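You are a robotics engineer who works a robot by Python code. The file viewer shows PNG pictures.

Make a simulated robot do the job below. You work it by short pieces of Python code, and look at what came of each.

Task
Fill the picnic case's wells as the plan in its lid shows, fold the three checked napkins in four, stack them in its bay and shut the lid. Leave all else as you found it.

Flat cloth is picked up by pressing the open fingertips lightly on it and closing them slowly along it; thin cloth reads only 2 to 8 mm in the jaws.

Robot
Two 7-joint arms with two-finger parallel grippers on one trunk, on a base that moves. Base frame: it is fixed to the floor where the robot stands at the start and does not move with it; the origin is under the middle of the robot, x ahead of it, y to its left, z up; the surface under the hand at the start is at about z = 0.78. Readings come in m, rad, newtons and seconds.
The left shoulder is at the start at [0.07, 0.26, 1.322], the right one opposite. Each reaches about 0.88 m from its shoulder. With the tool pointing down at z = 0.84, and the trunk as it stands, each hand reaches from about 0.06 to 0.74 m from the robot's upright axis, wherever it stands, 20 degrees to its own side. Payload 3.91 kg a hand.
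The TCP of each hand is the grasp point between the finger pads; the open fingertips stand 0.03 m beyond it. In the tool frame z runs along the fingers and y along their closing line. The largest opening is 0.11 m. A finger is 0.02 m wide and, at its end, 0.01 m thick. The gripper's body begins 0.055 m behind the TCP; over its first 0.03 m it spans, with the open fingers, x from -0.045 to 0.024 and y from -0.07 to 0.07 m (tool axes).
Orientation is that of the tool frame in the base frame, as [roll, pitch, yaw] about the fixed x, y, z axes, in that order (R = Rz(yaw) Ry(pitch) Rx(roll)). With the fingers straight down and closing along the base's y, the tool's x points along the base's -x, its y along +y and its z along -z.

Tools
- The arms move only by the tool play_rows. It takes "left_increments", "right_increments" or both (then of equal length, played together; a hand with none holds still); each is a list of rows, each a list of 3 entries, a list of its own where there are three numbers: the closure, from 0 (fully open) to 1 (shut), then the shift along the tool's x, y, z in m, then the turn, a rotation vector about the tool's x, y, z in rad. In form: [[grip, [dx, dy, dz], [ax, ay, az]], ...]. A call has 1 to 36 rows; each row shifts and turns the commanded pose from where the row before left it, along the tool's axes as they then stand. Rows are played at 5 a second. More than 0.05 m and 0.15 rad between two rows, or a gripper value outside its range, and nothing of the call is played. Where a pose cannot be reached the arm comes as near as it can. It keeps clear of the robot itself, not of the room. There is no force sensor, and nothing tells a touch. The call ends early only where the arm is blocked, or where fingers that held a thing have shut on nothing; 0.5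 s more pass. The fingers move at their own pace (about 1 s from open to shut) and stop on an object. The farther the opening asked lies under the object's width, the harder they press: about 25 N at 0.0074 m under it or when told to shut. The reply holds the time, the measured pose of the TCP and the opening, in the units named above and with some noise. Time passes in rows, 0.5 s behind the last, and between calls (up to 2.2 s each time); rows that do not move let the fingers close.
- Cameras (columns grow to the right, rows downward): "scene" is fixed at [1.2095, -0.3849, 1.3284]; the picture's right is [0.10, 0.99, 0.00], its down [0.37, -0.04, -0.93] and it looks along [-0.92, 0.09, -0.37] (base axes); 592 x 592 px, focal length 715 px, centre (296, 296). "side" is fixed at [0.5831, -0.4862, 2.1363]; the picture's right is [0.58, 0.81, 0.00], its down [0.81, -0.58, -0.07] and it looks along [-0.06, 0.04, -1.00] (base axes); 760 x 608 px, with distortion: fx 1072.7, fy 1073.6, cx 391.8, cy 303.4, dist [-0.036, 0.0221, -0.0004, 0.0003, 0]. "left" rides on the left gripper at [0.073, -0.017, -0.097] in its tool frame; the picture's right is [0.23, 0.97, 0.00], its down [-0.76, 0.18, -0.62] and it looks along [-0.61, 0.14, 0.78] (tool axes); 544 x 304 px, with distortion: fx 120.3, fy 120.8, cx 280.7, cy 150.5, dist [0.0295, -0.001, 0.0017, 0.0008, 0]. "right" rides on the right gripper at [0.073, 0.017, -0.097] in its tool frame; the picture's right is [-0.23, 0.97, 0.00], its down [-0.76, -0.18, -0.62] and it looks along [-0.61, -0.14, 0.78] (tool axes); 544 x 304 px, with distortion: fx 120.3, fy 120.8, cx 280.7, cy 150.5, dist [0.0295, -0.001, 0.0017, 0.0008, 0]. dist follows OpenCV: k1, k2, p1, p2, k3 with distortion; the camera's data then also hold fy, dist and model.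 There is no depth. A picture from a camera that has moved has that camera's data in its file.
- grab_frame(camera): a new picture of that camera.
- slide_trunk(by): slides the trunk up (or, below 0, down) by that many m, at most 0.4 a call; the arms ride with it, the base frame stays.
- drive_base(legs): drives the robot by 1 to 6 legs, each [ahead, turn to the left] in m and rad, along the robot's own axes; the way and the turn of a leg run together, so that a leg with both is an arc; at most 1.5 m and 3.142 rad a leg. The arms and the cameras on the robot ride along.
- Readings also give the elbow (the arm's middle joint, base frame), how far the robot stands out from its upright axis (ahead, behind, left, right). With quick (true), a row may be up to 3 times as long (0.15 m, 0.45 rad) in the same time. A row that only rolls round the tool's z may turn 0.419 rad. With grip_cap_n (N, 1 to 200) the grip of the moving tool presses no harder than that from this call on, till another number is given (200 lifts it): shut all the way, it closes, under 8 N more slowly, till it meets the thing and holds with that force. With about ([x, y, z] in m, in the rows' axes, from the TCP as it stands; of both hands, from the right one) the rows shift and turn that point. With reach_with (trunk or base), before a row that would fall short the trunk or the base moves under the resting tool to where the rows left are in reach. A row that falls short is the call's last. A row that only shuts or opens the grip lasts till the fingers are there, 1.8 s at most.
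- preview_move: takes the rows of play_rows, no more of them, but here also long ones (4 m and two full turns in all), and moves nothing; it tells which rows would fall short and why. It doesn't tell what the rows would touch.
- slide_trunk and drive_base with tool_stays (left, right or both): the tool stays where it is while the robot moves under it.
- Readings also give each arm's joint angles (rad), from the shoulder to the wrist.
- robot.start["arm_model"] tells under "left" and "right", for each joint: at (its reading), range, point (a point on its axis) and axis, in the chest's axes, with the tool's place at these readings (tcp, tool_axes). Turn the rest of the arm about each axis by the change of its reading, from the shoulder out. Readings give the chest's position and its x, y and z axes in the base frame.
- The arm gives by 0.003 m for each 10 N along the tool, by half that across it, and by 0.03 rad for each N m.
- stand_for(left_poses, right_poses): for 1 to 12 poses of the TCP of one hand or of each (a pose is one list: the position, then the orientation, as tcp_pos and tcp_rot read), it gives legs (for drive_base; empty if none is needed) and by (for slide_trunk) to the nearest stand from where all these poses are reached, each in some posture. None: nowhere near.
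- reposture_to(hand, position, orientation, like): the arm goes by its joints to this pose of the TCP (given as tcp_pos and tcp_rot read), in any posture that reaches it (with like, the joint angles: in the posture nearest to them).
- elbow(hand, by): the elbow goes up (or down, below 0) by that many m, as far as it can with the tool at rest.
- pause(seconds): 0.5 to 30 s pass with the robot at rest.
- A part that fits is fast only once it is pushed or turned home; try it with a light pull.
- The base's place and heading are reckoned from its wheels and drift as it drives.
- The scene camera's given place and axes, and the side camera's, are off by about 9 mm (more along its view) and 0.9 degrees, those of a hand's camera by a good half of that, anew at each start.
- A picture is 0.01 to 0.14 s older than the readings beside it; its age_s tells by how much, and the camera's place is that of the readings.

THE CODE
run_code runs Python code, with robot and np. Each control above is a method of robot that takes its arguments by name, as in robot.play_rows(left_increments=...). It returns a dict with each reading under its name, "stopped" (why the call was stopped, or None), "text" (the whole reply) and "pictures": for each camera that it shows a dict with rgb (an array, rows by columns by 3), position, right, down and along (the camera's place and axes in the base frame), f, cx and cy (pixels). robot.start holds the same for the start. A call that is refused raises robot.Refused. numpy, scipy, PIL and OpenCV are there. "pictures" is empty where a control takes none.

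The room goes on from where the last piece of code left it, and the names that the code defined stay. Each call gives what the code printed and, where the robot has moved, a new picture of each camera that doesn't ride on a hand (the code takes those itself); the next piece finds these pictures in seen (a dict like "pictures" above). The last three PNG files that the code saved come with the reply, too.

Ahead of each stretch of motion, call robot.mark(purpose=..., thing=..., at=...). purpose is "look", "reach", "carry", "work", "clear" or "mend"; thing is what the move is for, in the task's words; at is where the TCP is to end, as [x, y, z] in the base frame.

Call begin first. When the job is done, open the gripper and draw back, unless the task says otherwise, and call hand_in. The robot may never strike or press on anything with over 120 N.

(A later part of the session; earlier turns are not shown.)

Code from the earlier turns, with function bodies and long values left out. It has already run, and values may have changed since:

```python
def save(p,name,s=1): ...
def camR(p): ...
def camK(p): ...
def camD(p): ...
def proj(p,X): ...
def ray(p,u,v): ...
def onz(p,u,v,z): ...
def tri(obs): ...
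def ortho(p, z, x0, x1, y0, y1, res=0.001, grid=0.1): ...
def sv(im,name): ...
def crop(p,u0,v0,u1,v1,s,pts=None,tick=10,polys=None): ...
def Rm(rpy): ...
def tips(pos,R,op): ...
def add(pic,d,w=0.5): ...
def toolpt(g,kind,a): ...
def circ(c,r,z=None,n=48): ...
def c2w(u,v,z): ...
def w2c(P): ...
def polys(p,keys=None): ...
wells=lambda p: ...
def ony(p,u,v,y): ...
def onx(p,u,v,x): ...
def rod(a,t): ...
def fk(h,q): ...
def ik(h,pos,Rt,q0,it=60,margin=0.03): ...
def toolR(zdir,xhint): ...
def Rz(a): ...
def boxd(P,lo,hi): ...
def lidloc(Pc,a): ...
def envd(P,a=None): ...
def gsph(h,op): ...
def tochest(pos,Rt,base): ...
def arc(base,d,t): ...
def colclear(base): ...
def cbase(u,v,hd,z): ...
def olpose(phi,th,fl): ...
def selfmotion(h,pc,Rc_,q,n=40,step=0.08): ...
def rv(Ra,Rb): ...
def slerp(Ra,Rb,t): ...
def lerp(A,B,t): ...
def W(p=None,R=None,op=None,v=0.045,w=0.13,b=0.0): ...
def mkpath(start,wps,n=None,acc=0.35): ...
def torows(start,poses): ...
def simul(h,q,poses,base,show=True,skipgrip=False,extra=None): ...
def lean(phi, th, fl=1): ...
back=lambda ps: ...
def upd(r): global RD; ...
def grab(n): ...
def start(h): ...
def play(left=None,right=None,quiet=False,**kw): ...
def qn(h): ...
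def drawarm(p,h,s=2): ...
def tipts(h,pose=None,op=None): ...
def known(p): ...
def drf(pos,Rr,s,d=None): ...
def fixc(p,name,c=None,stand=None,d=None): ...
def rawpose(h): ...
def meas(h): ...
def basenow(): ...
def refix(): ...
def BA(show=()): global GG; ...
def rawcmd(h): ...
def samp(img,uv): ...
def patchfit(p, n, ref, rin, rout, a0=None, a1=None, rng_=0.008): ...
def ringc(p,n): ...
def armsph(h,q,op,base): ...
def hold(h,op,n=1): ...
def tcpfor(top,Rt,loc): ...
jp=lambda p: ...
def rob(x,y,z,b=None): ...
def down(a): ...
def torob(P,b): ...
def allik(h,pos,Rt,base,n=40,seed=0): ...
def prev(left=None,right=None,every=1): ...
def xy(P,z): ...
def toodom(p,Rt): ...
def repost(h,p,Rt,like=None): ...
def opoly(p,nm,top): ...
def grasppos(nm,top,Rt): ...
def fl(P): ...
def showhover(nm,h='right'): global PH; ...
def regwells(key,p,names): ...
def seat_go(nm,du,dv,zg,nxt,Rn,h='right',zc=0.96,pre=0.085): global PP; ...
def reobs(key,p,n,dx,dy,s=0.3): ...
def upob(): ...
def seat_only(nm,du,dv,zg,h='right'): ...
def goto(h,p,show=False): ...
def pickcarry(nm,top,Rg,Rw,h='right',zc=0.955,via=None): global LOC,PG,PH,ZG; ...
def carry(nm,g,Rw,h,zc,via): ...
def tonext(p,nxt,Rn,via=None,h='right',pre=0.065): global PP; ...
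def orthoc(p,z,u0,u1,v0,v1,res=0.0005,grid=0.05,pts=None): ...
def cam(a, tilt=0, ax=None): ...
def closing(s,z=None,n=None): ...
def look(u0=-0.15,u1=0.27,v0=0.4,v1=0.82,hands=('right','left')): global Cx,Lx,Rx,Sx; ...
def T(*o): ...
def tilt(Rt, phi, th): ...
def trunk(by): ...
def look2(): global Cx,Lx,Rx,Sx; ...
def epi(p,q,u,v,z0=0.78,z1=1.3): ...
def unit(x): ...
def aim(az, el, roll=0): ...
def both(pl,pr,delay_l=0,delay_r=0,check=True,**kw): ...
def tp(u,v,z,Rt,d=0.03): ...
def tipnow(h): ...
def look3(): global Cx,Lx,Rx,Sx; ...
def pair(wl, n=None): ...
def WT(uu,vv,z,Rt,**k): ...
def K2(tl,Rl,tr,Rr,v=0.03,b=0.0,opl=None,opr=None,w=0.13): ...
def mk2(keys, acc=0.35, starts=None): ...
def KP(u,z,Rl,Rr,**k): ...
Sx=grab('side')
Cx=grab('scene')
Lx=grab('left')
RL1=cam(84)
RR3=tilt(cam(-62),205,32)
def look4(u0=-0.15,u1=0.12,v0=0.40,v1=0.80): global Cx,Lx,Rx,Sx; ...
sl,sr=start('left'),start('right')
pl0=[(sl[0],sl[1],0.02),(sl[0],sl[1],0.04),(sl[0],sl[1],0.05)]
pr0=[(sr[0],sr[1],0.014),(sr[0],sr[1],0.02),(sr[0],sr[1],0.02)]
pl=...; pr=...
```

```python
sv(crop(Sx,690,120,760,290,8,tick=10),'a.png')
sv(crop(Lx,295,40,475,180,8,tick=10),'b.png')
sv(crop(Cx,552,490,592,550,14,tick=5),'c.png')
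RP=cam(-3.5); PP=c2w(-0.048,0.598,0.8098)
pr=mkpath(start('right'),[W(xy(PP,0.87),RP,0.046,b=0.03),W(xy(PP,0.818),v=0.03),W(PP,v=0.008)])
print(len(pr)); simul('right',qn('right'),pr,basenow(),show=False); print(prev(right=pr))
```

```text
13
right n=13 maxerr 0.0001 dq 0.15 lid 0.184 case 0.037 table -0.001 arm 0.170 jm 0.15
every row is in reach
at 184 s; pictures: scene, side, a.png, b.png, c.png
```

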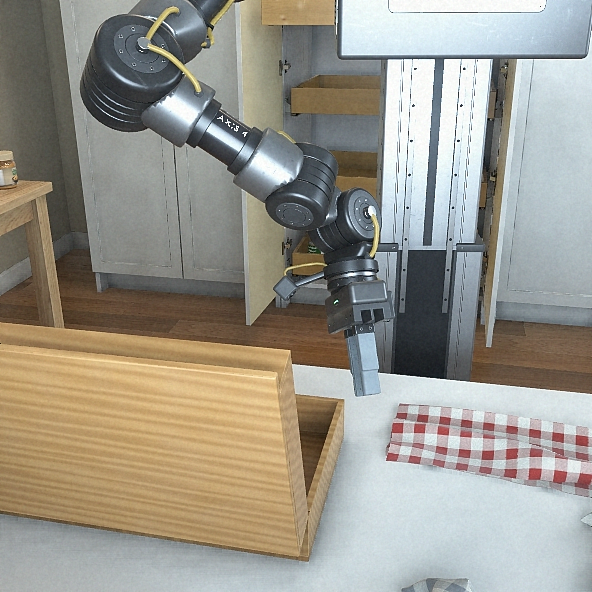

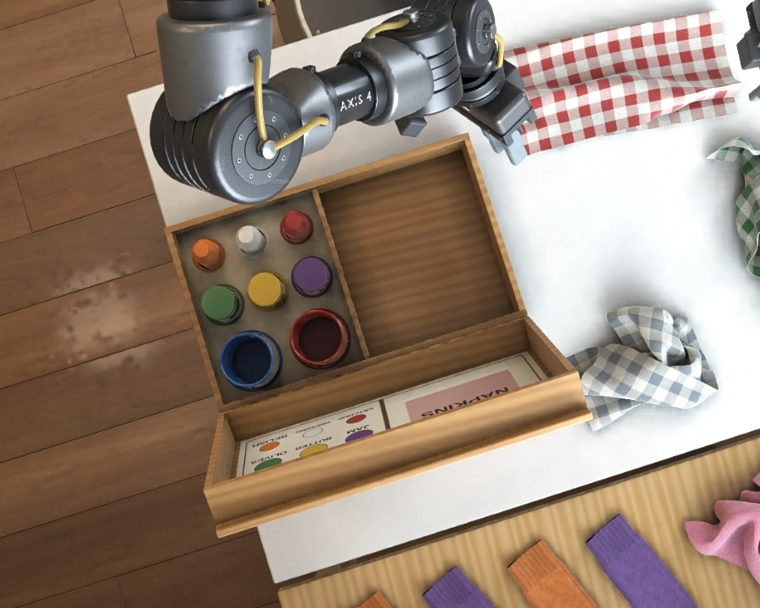

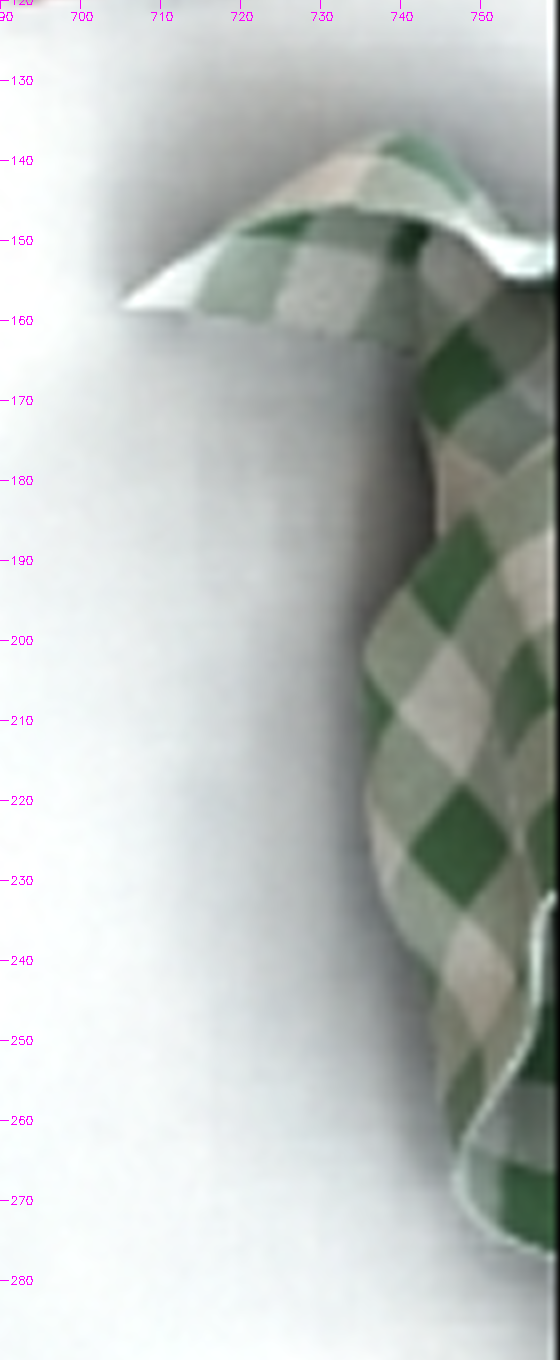

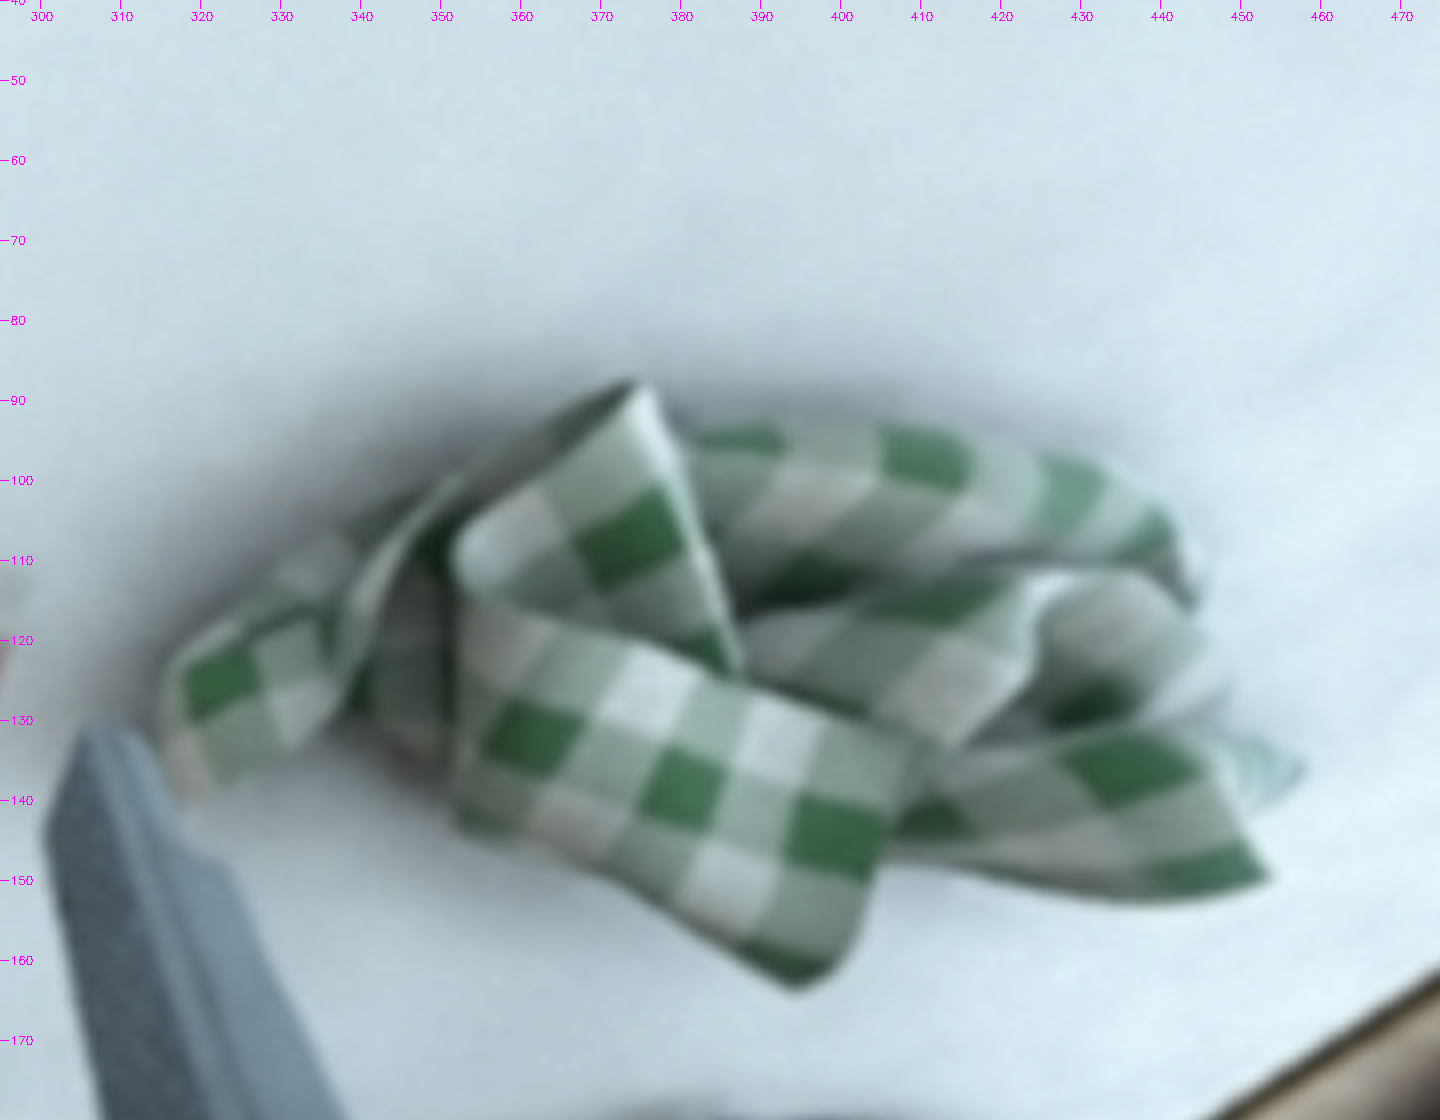

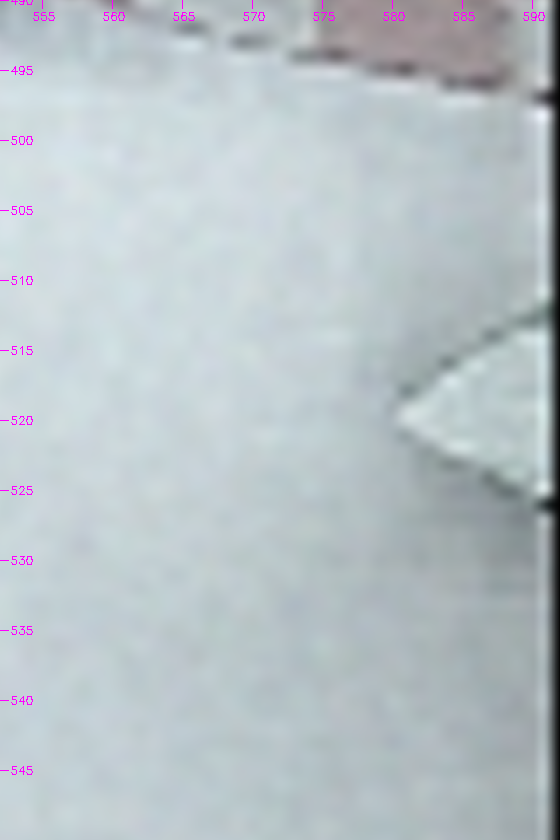

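```python
robot.mark(purpose='reach',thing='red checked napkin',at=fl(PP))
pl=mkpath(start('left'),[W(c2w(0.105,0.745,0.92),cam(84),0.04,v=0.03)])
both(pl,pr)
look4(-0.15,0.15,0.40,0.80)
```

```text
left n=13 maxerr 0.0001 dq 0.09 lid 0.342 case 0.321 table 0.084 arm 0.255 jm 0.49
right n=13 maxerr 0.0001 dq 0.15 lid 0.184 case 0.037 table -0.001 arm 0.170 jm 0.15
left at [0.5981 0.0643 0.9209] case [0.1051 0.7453 0.9209] err mm [0.2 0.2 0.9] rot [0.002 0.002 0.005] op 0.0412 q [1.321, 0.195, -2.063, 1.131, -0.984, -0.007, 0.695] elbow [-0.05  0.86  1.32] chest z 1.4249
right at [ 0.4069 -0.0277  0.8118] case [-0.048   0.5984  0.8118] err mm [0.1 0.4 2. ] rot [0.004 0.    0.   ] op 0.0458 q [0.984, -0.234, -2.098, 1.011, -0.96, -0.297, -0.014] elbow [-0.03  0.4   1.21] chest z 1.4249
at 187 s; pictures: scene, side, a.png, b.png
```

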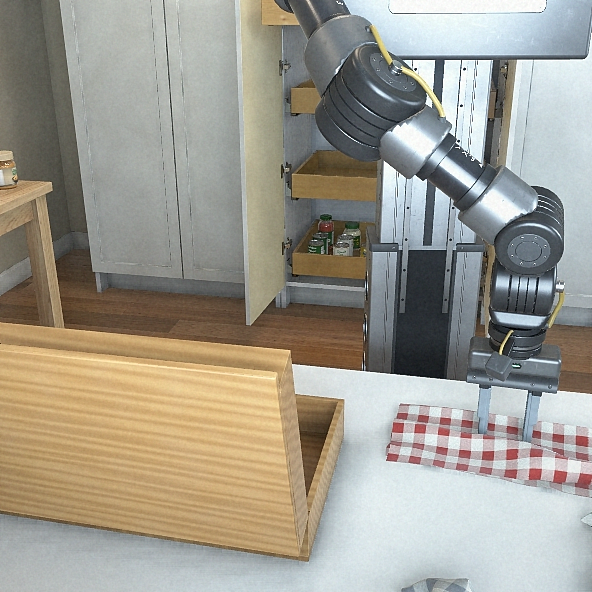

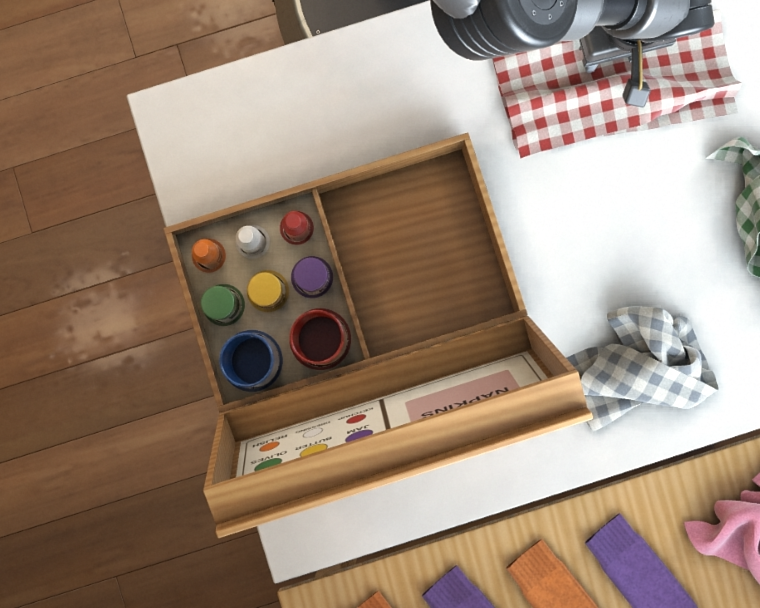

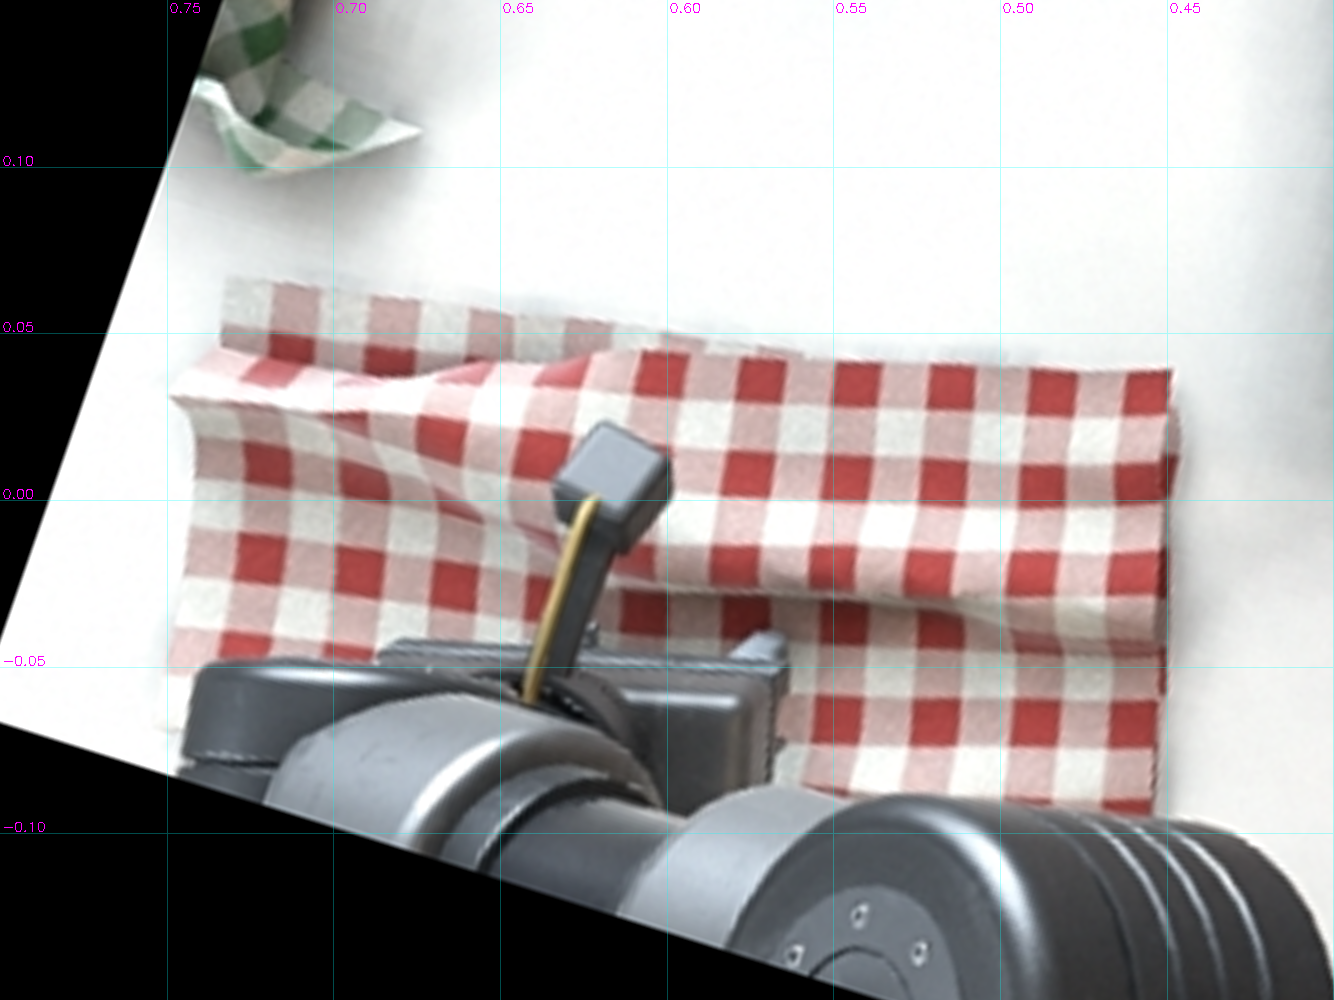

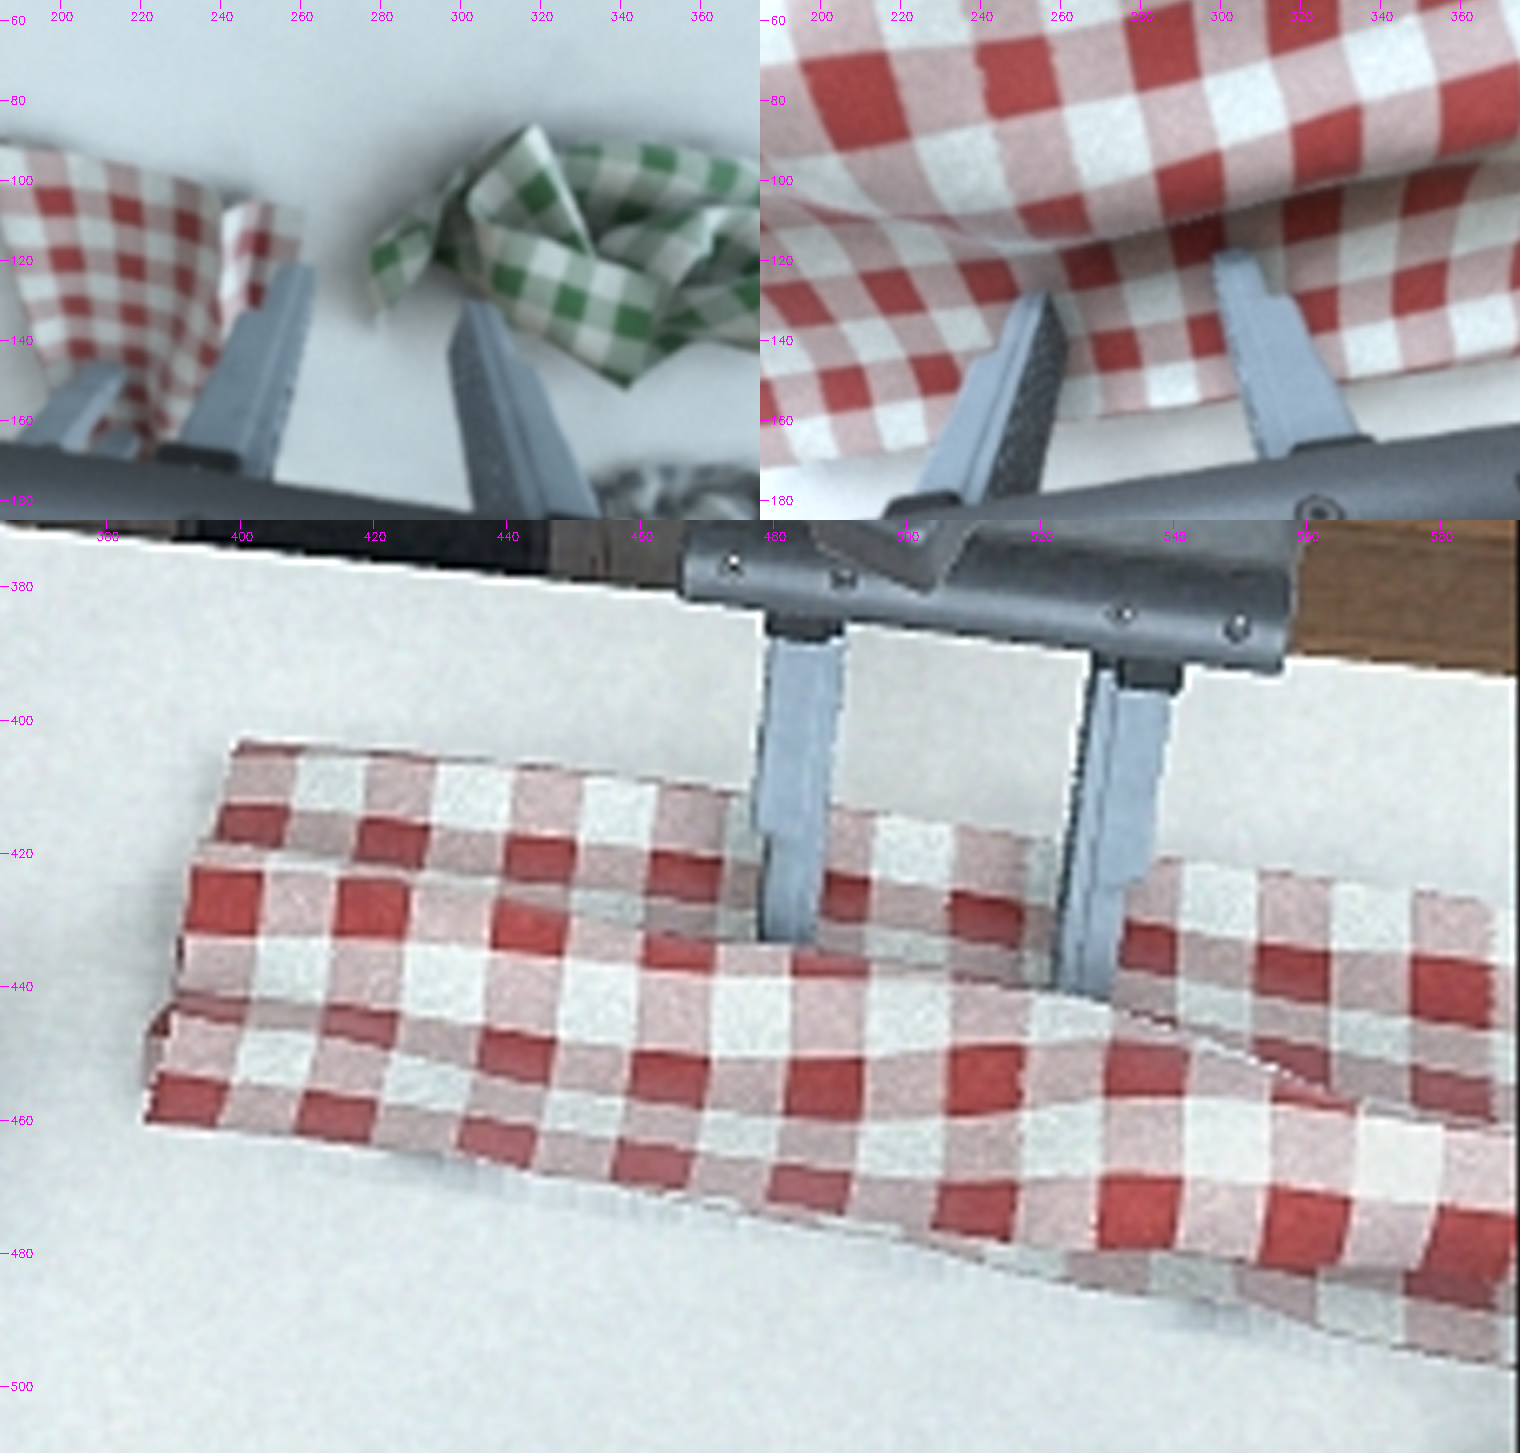

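```python
robot.mark(purpose='work',thing='red checked napkin',at=fl(PP))
play(right=closing(start('right'),0.8093))
look4(-0.15,0.15,0.40,0.80)
```

```text
right at [ 0.4069 -0.0274  0.8118] case [-0.0481  0.5987  0.8118] err mm [0.1 0.7 2.5] rot [0.002 0.    0.   ] op 0.0 q [0.984, -0.236, -2.098, 1.007, -0.962, -0.295, -0.014] elbow [-0.03  0.4   1.21] chest z 1.4249
at 190 s; pictures: scene, side, a.png, b.png
```

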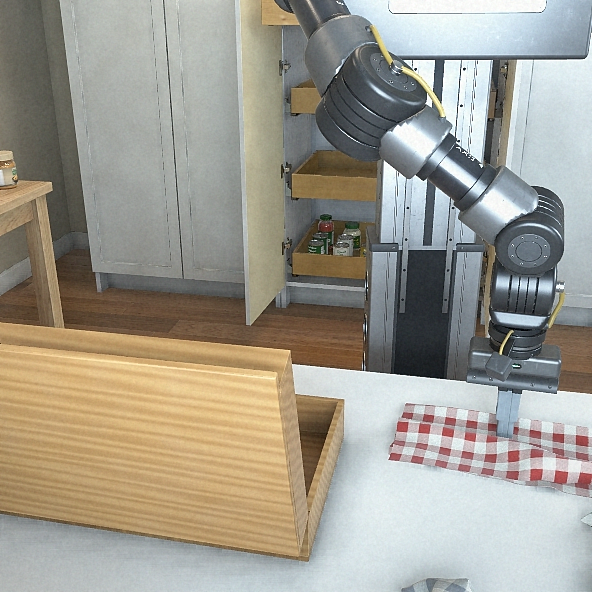

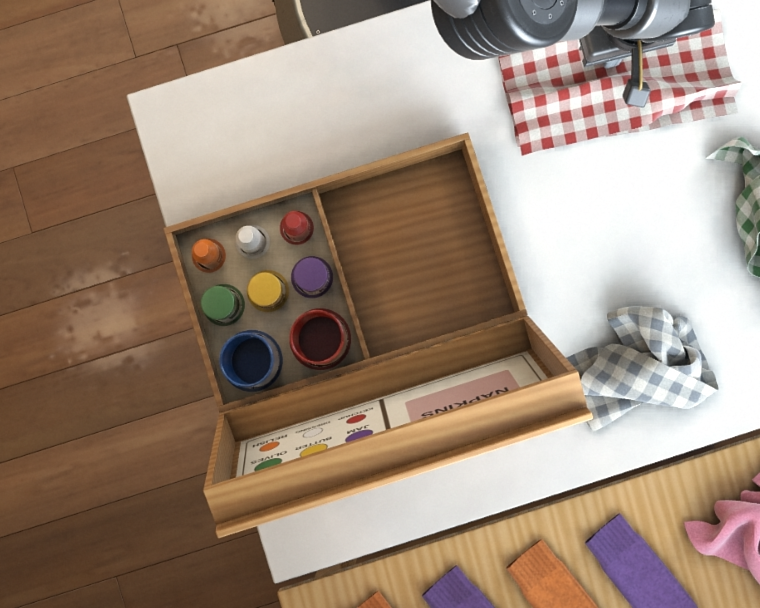

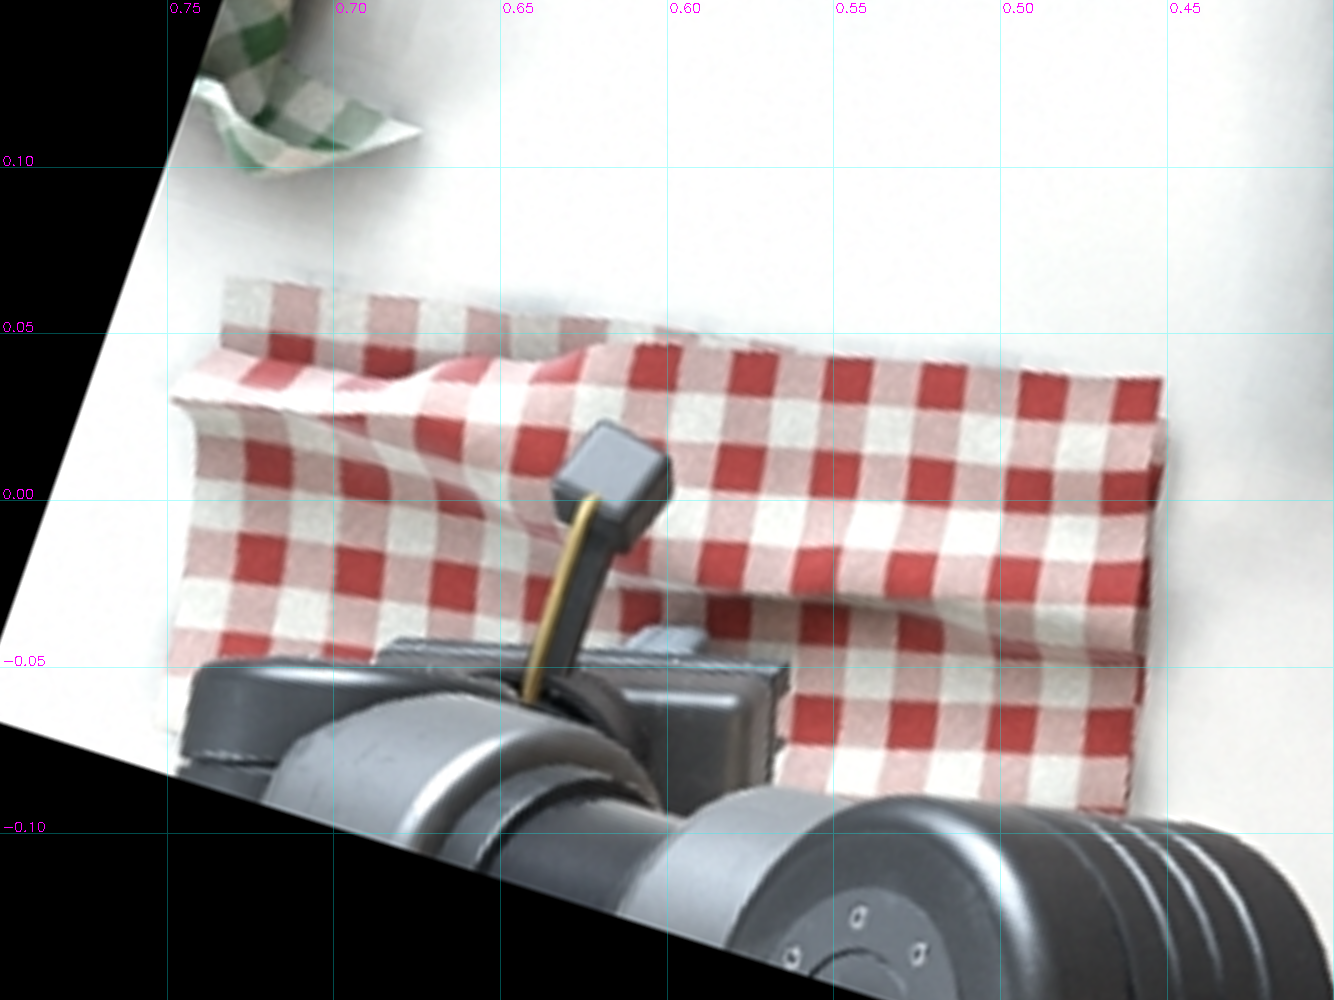

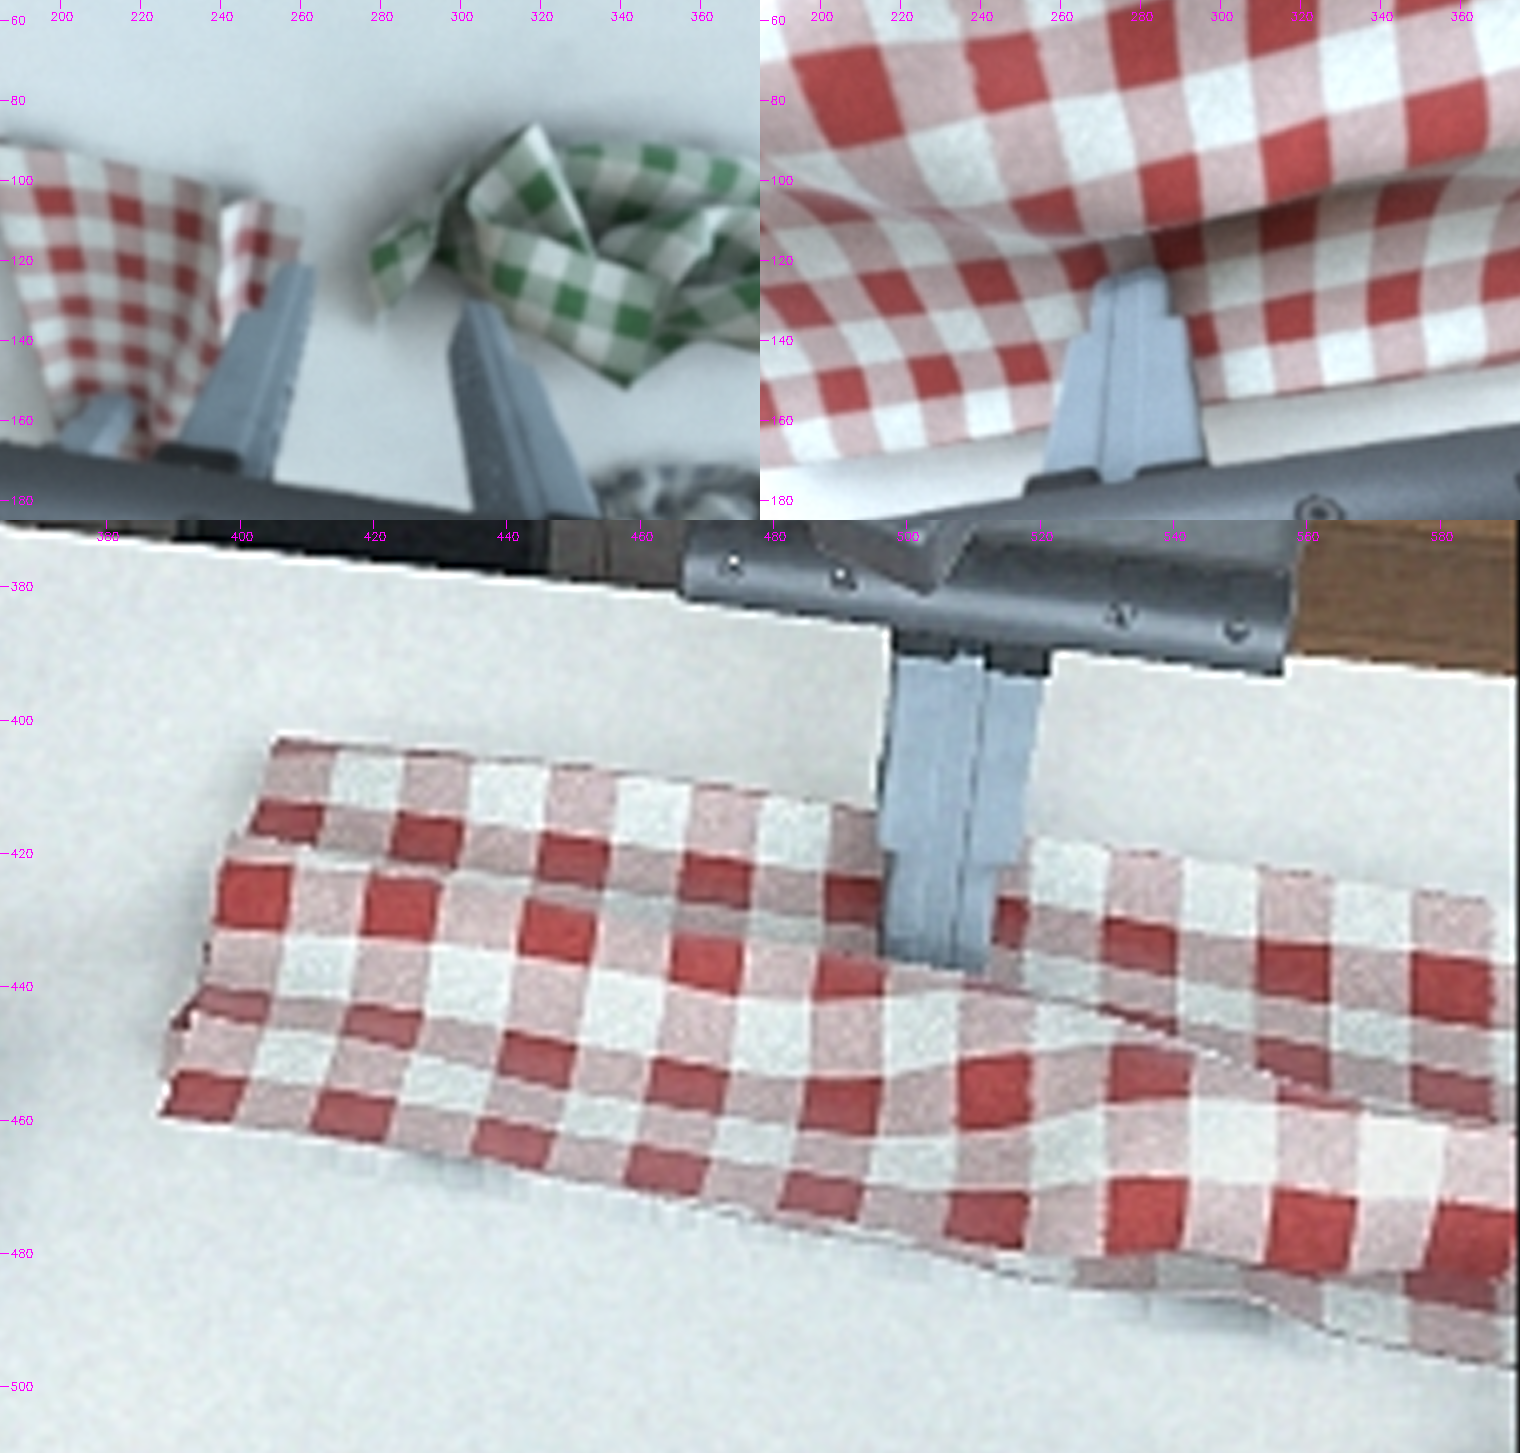

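```python
P2=c2w(-0.016,0.597,0.8150)
robot.mark(purpose='mend',thing='red checked napkin',at=fl(P2))
s=start('right')
p=[(xy(s[0],0.816),RP,0.0),(xy(s[0],0.818),RP,0.03),(xy(s[0],0.818),RP,0.06),(xy(s[0],0.816),RP,0.07)]
p+=mkpath(p[-1],[W(P2,v=0.007)])
play(right=p)
look4(-0.15,0.15,0.40,0.80)
```

```text
right at [ 0.4372 -0.0385  0.8174] case [-0.0159  0.5976  0.8174] err mm [0.3 0.5 2.4] rot [ 0.002 -0.002  0.   ] op 0.0696 q [1.011, -0.236, -2.089, 0.93, -0.958, -0.227, -0.08] elbow [-0.02  0.41  1.22] chest z 1.4249
at 192 s; pictures: scene, side, a.png, b.png
```

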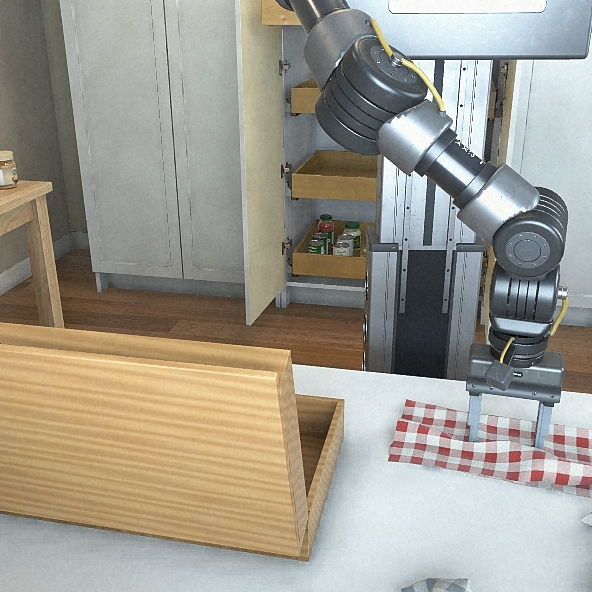

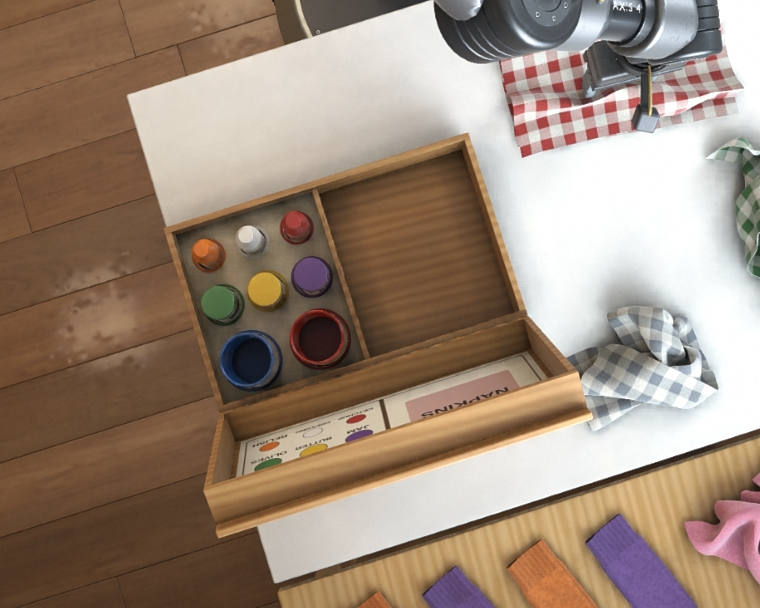

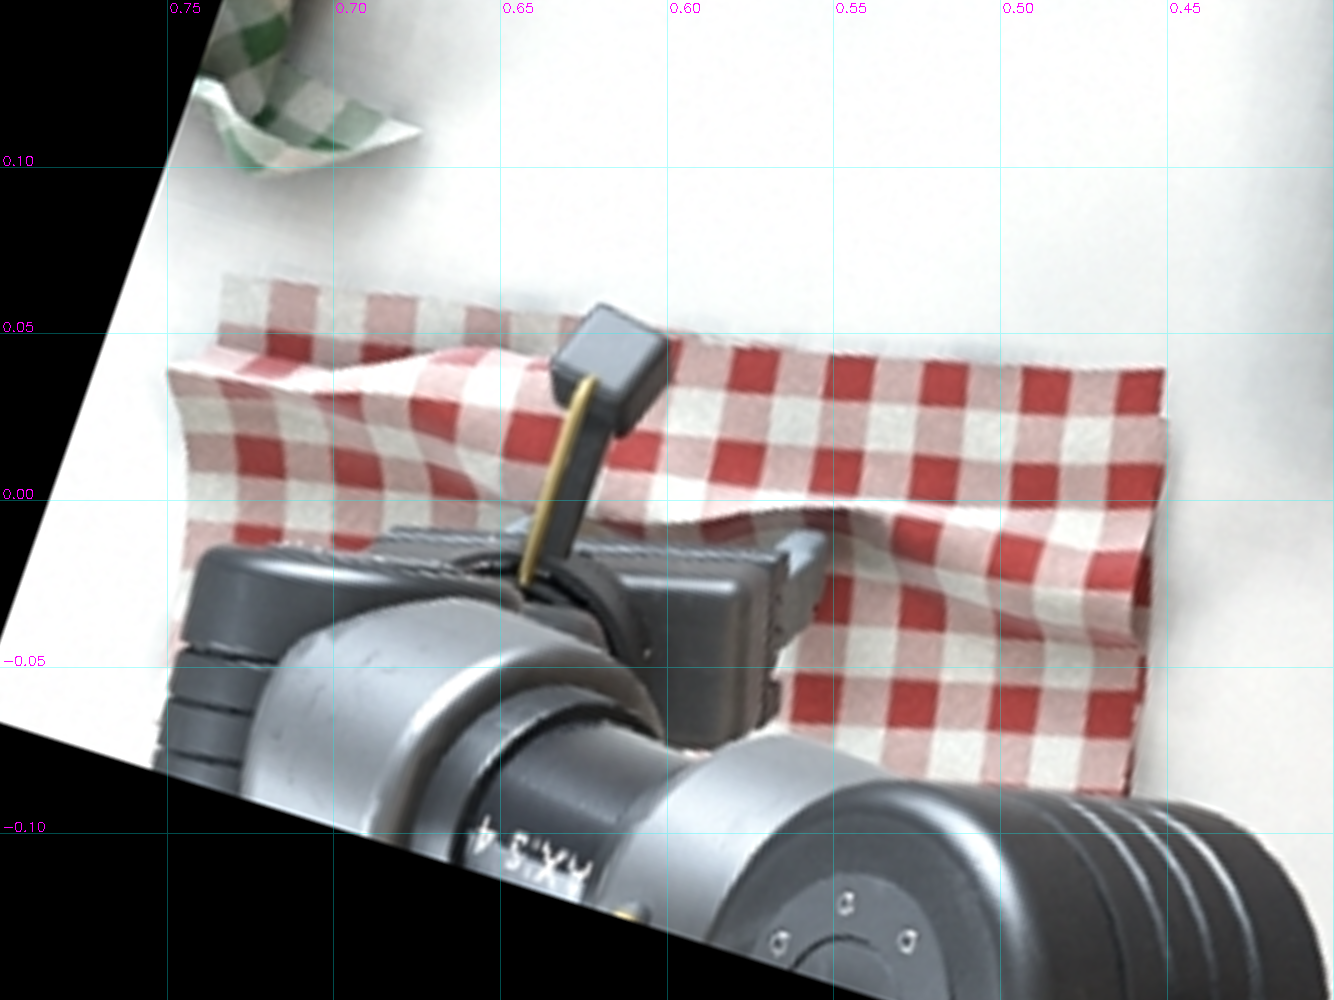

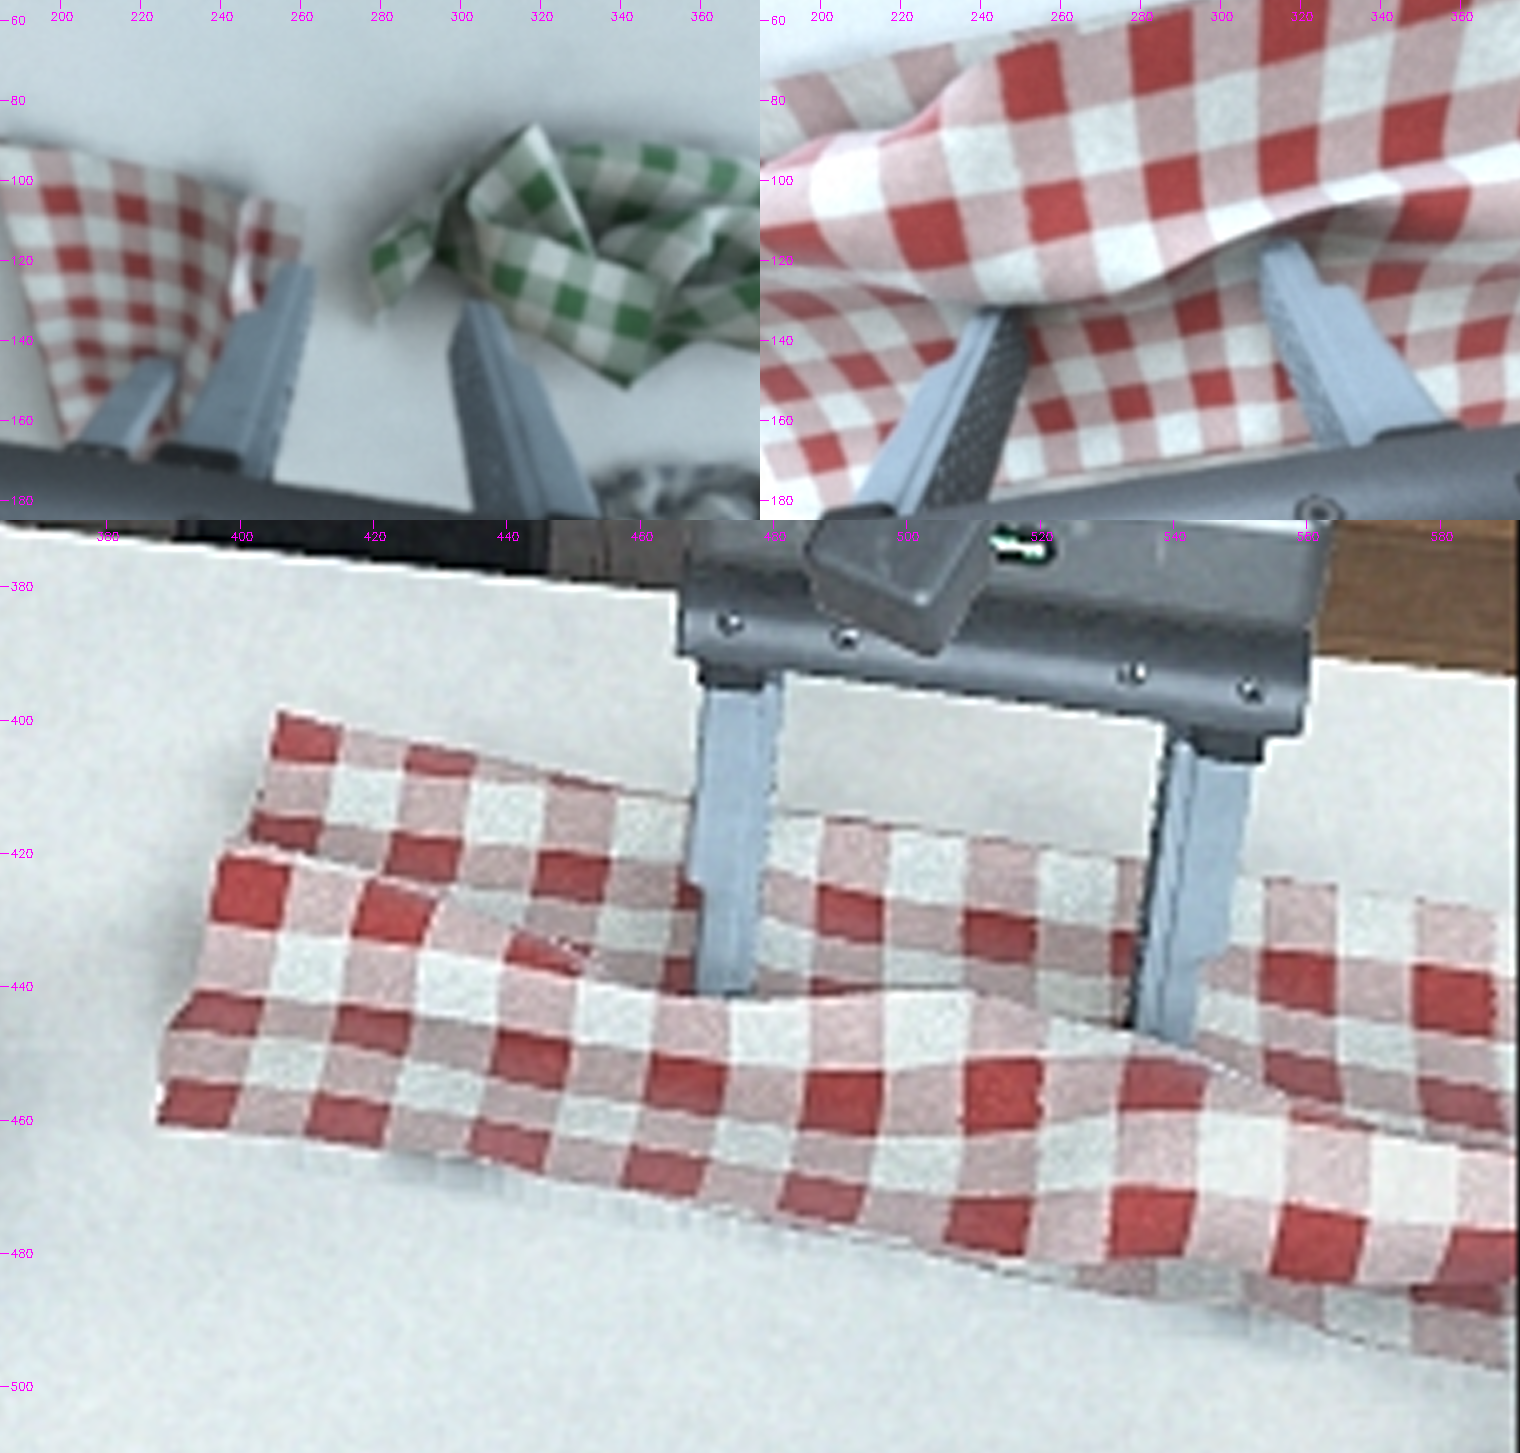

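```python
P3=xy(P2,0.8063)
robot.mark(purpose='work',thing='red checked napkin',at=fl(P3))
p=[(xy(P2,0.811),RP,0.07),(xy(P2,0.808),RP,0.07),(P3,RP,0.07),(P3,RP,0.07)]+[(P3,RP,o) for o in np.arange(0.065,0.034,-0.005)]
play(right=p)
look4(-0.15,0.15,0.40,0.80)
```

```text
right at [ 0.4373 -0.0384  0.8114] case [-0.0158  0.5977  0.8114] err mm [0.4 0.6 5.1] rot [-0.    -0.002 -0.004] op 0.0342 q [0.997, -0.246, -2.098, 0.89, -0.946, -0.215, -0.105] elbow [-0.03  0.41  1.22] chest z 1.425
at 195 s; pictures: scene, side, a.png, b.png
```

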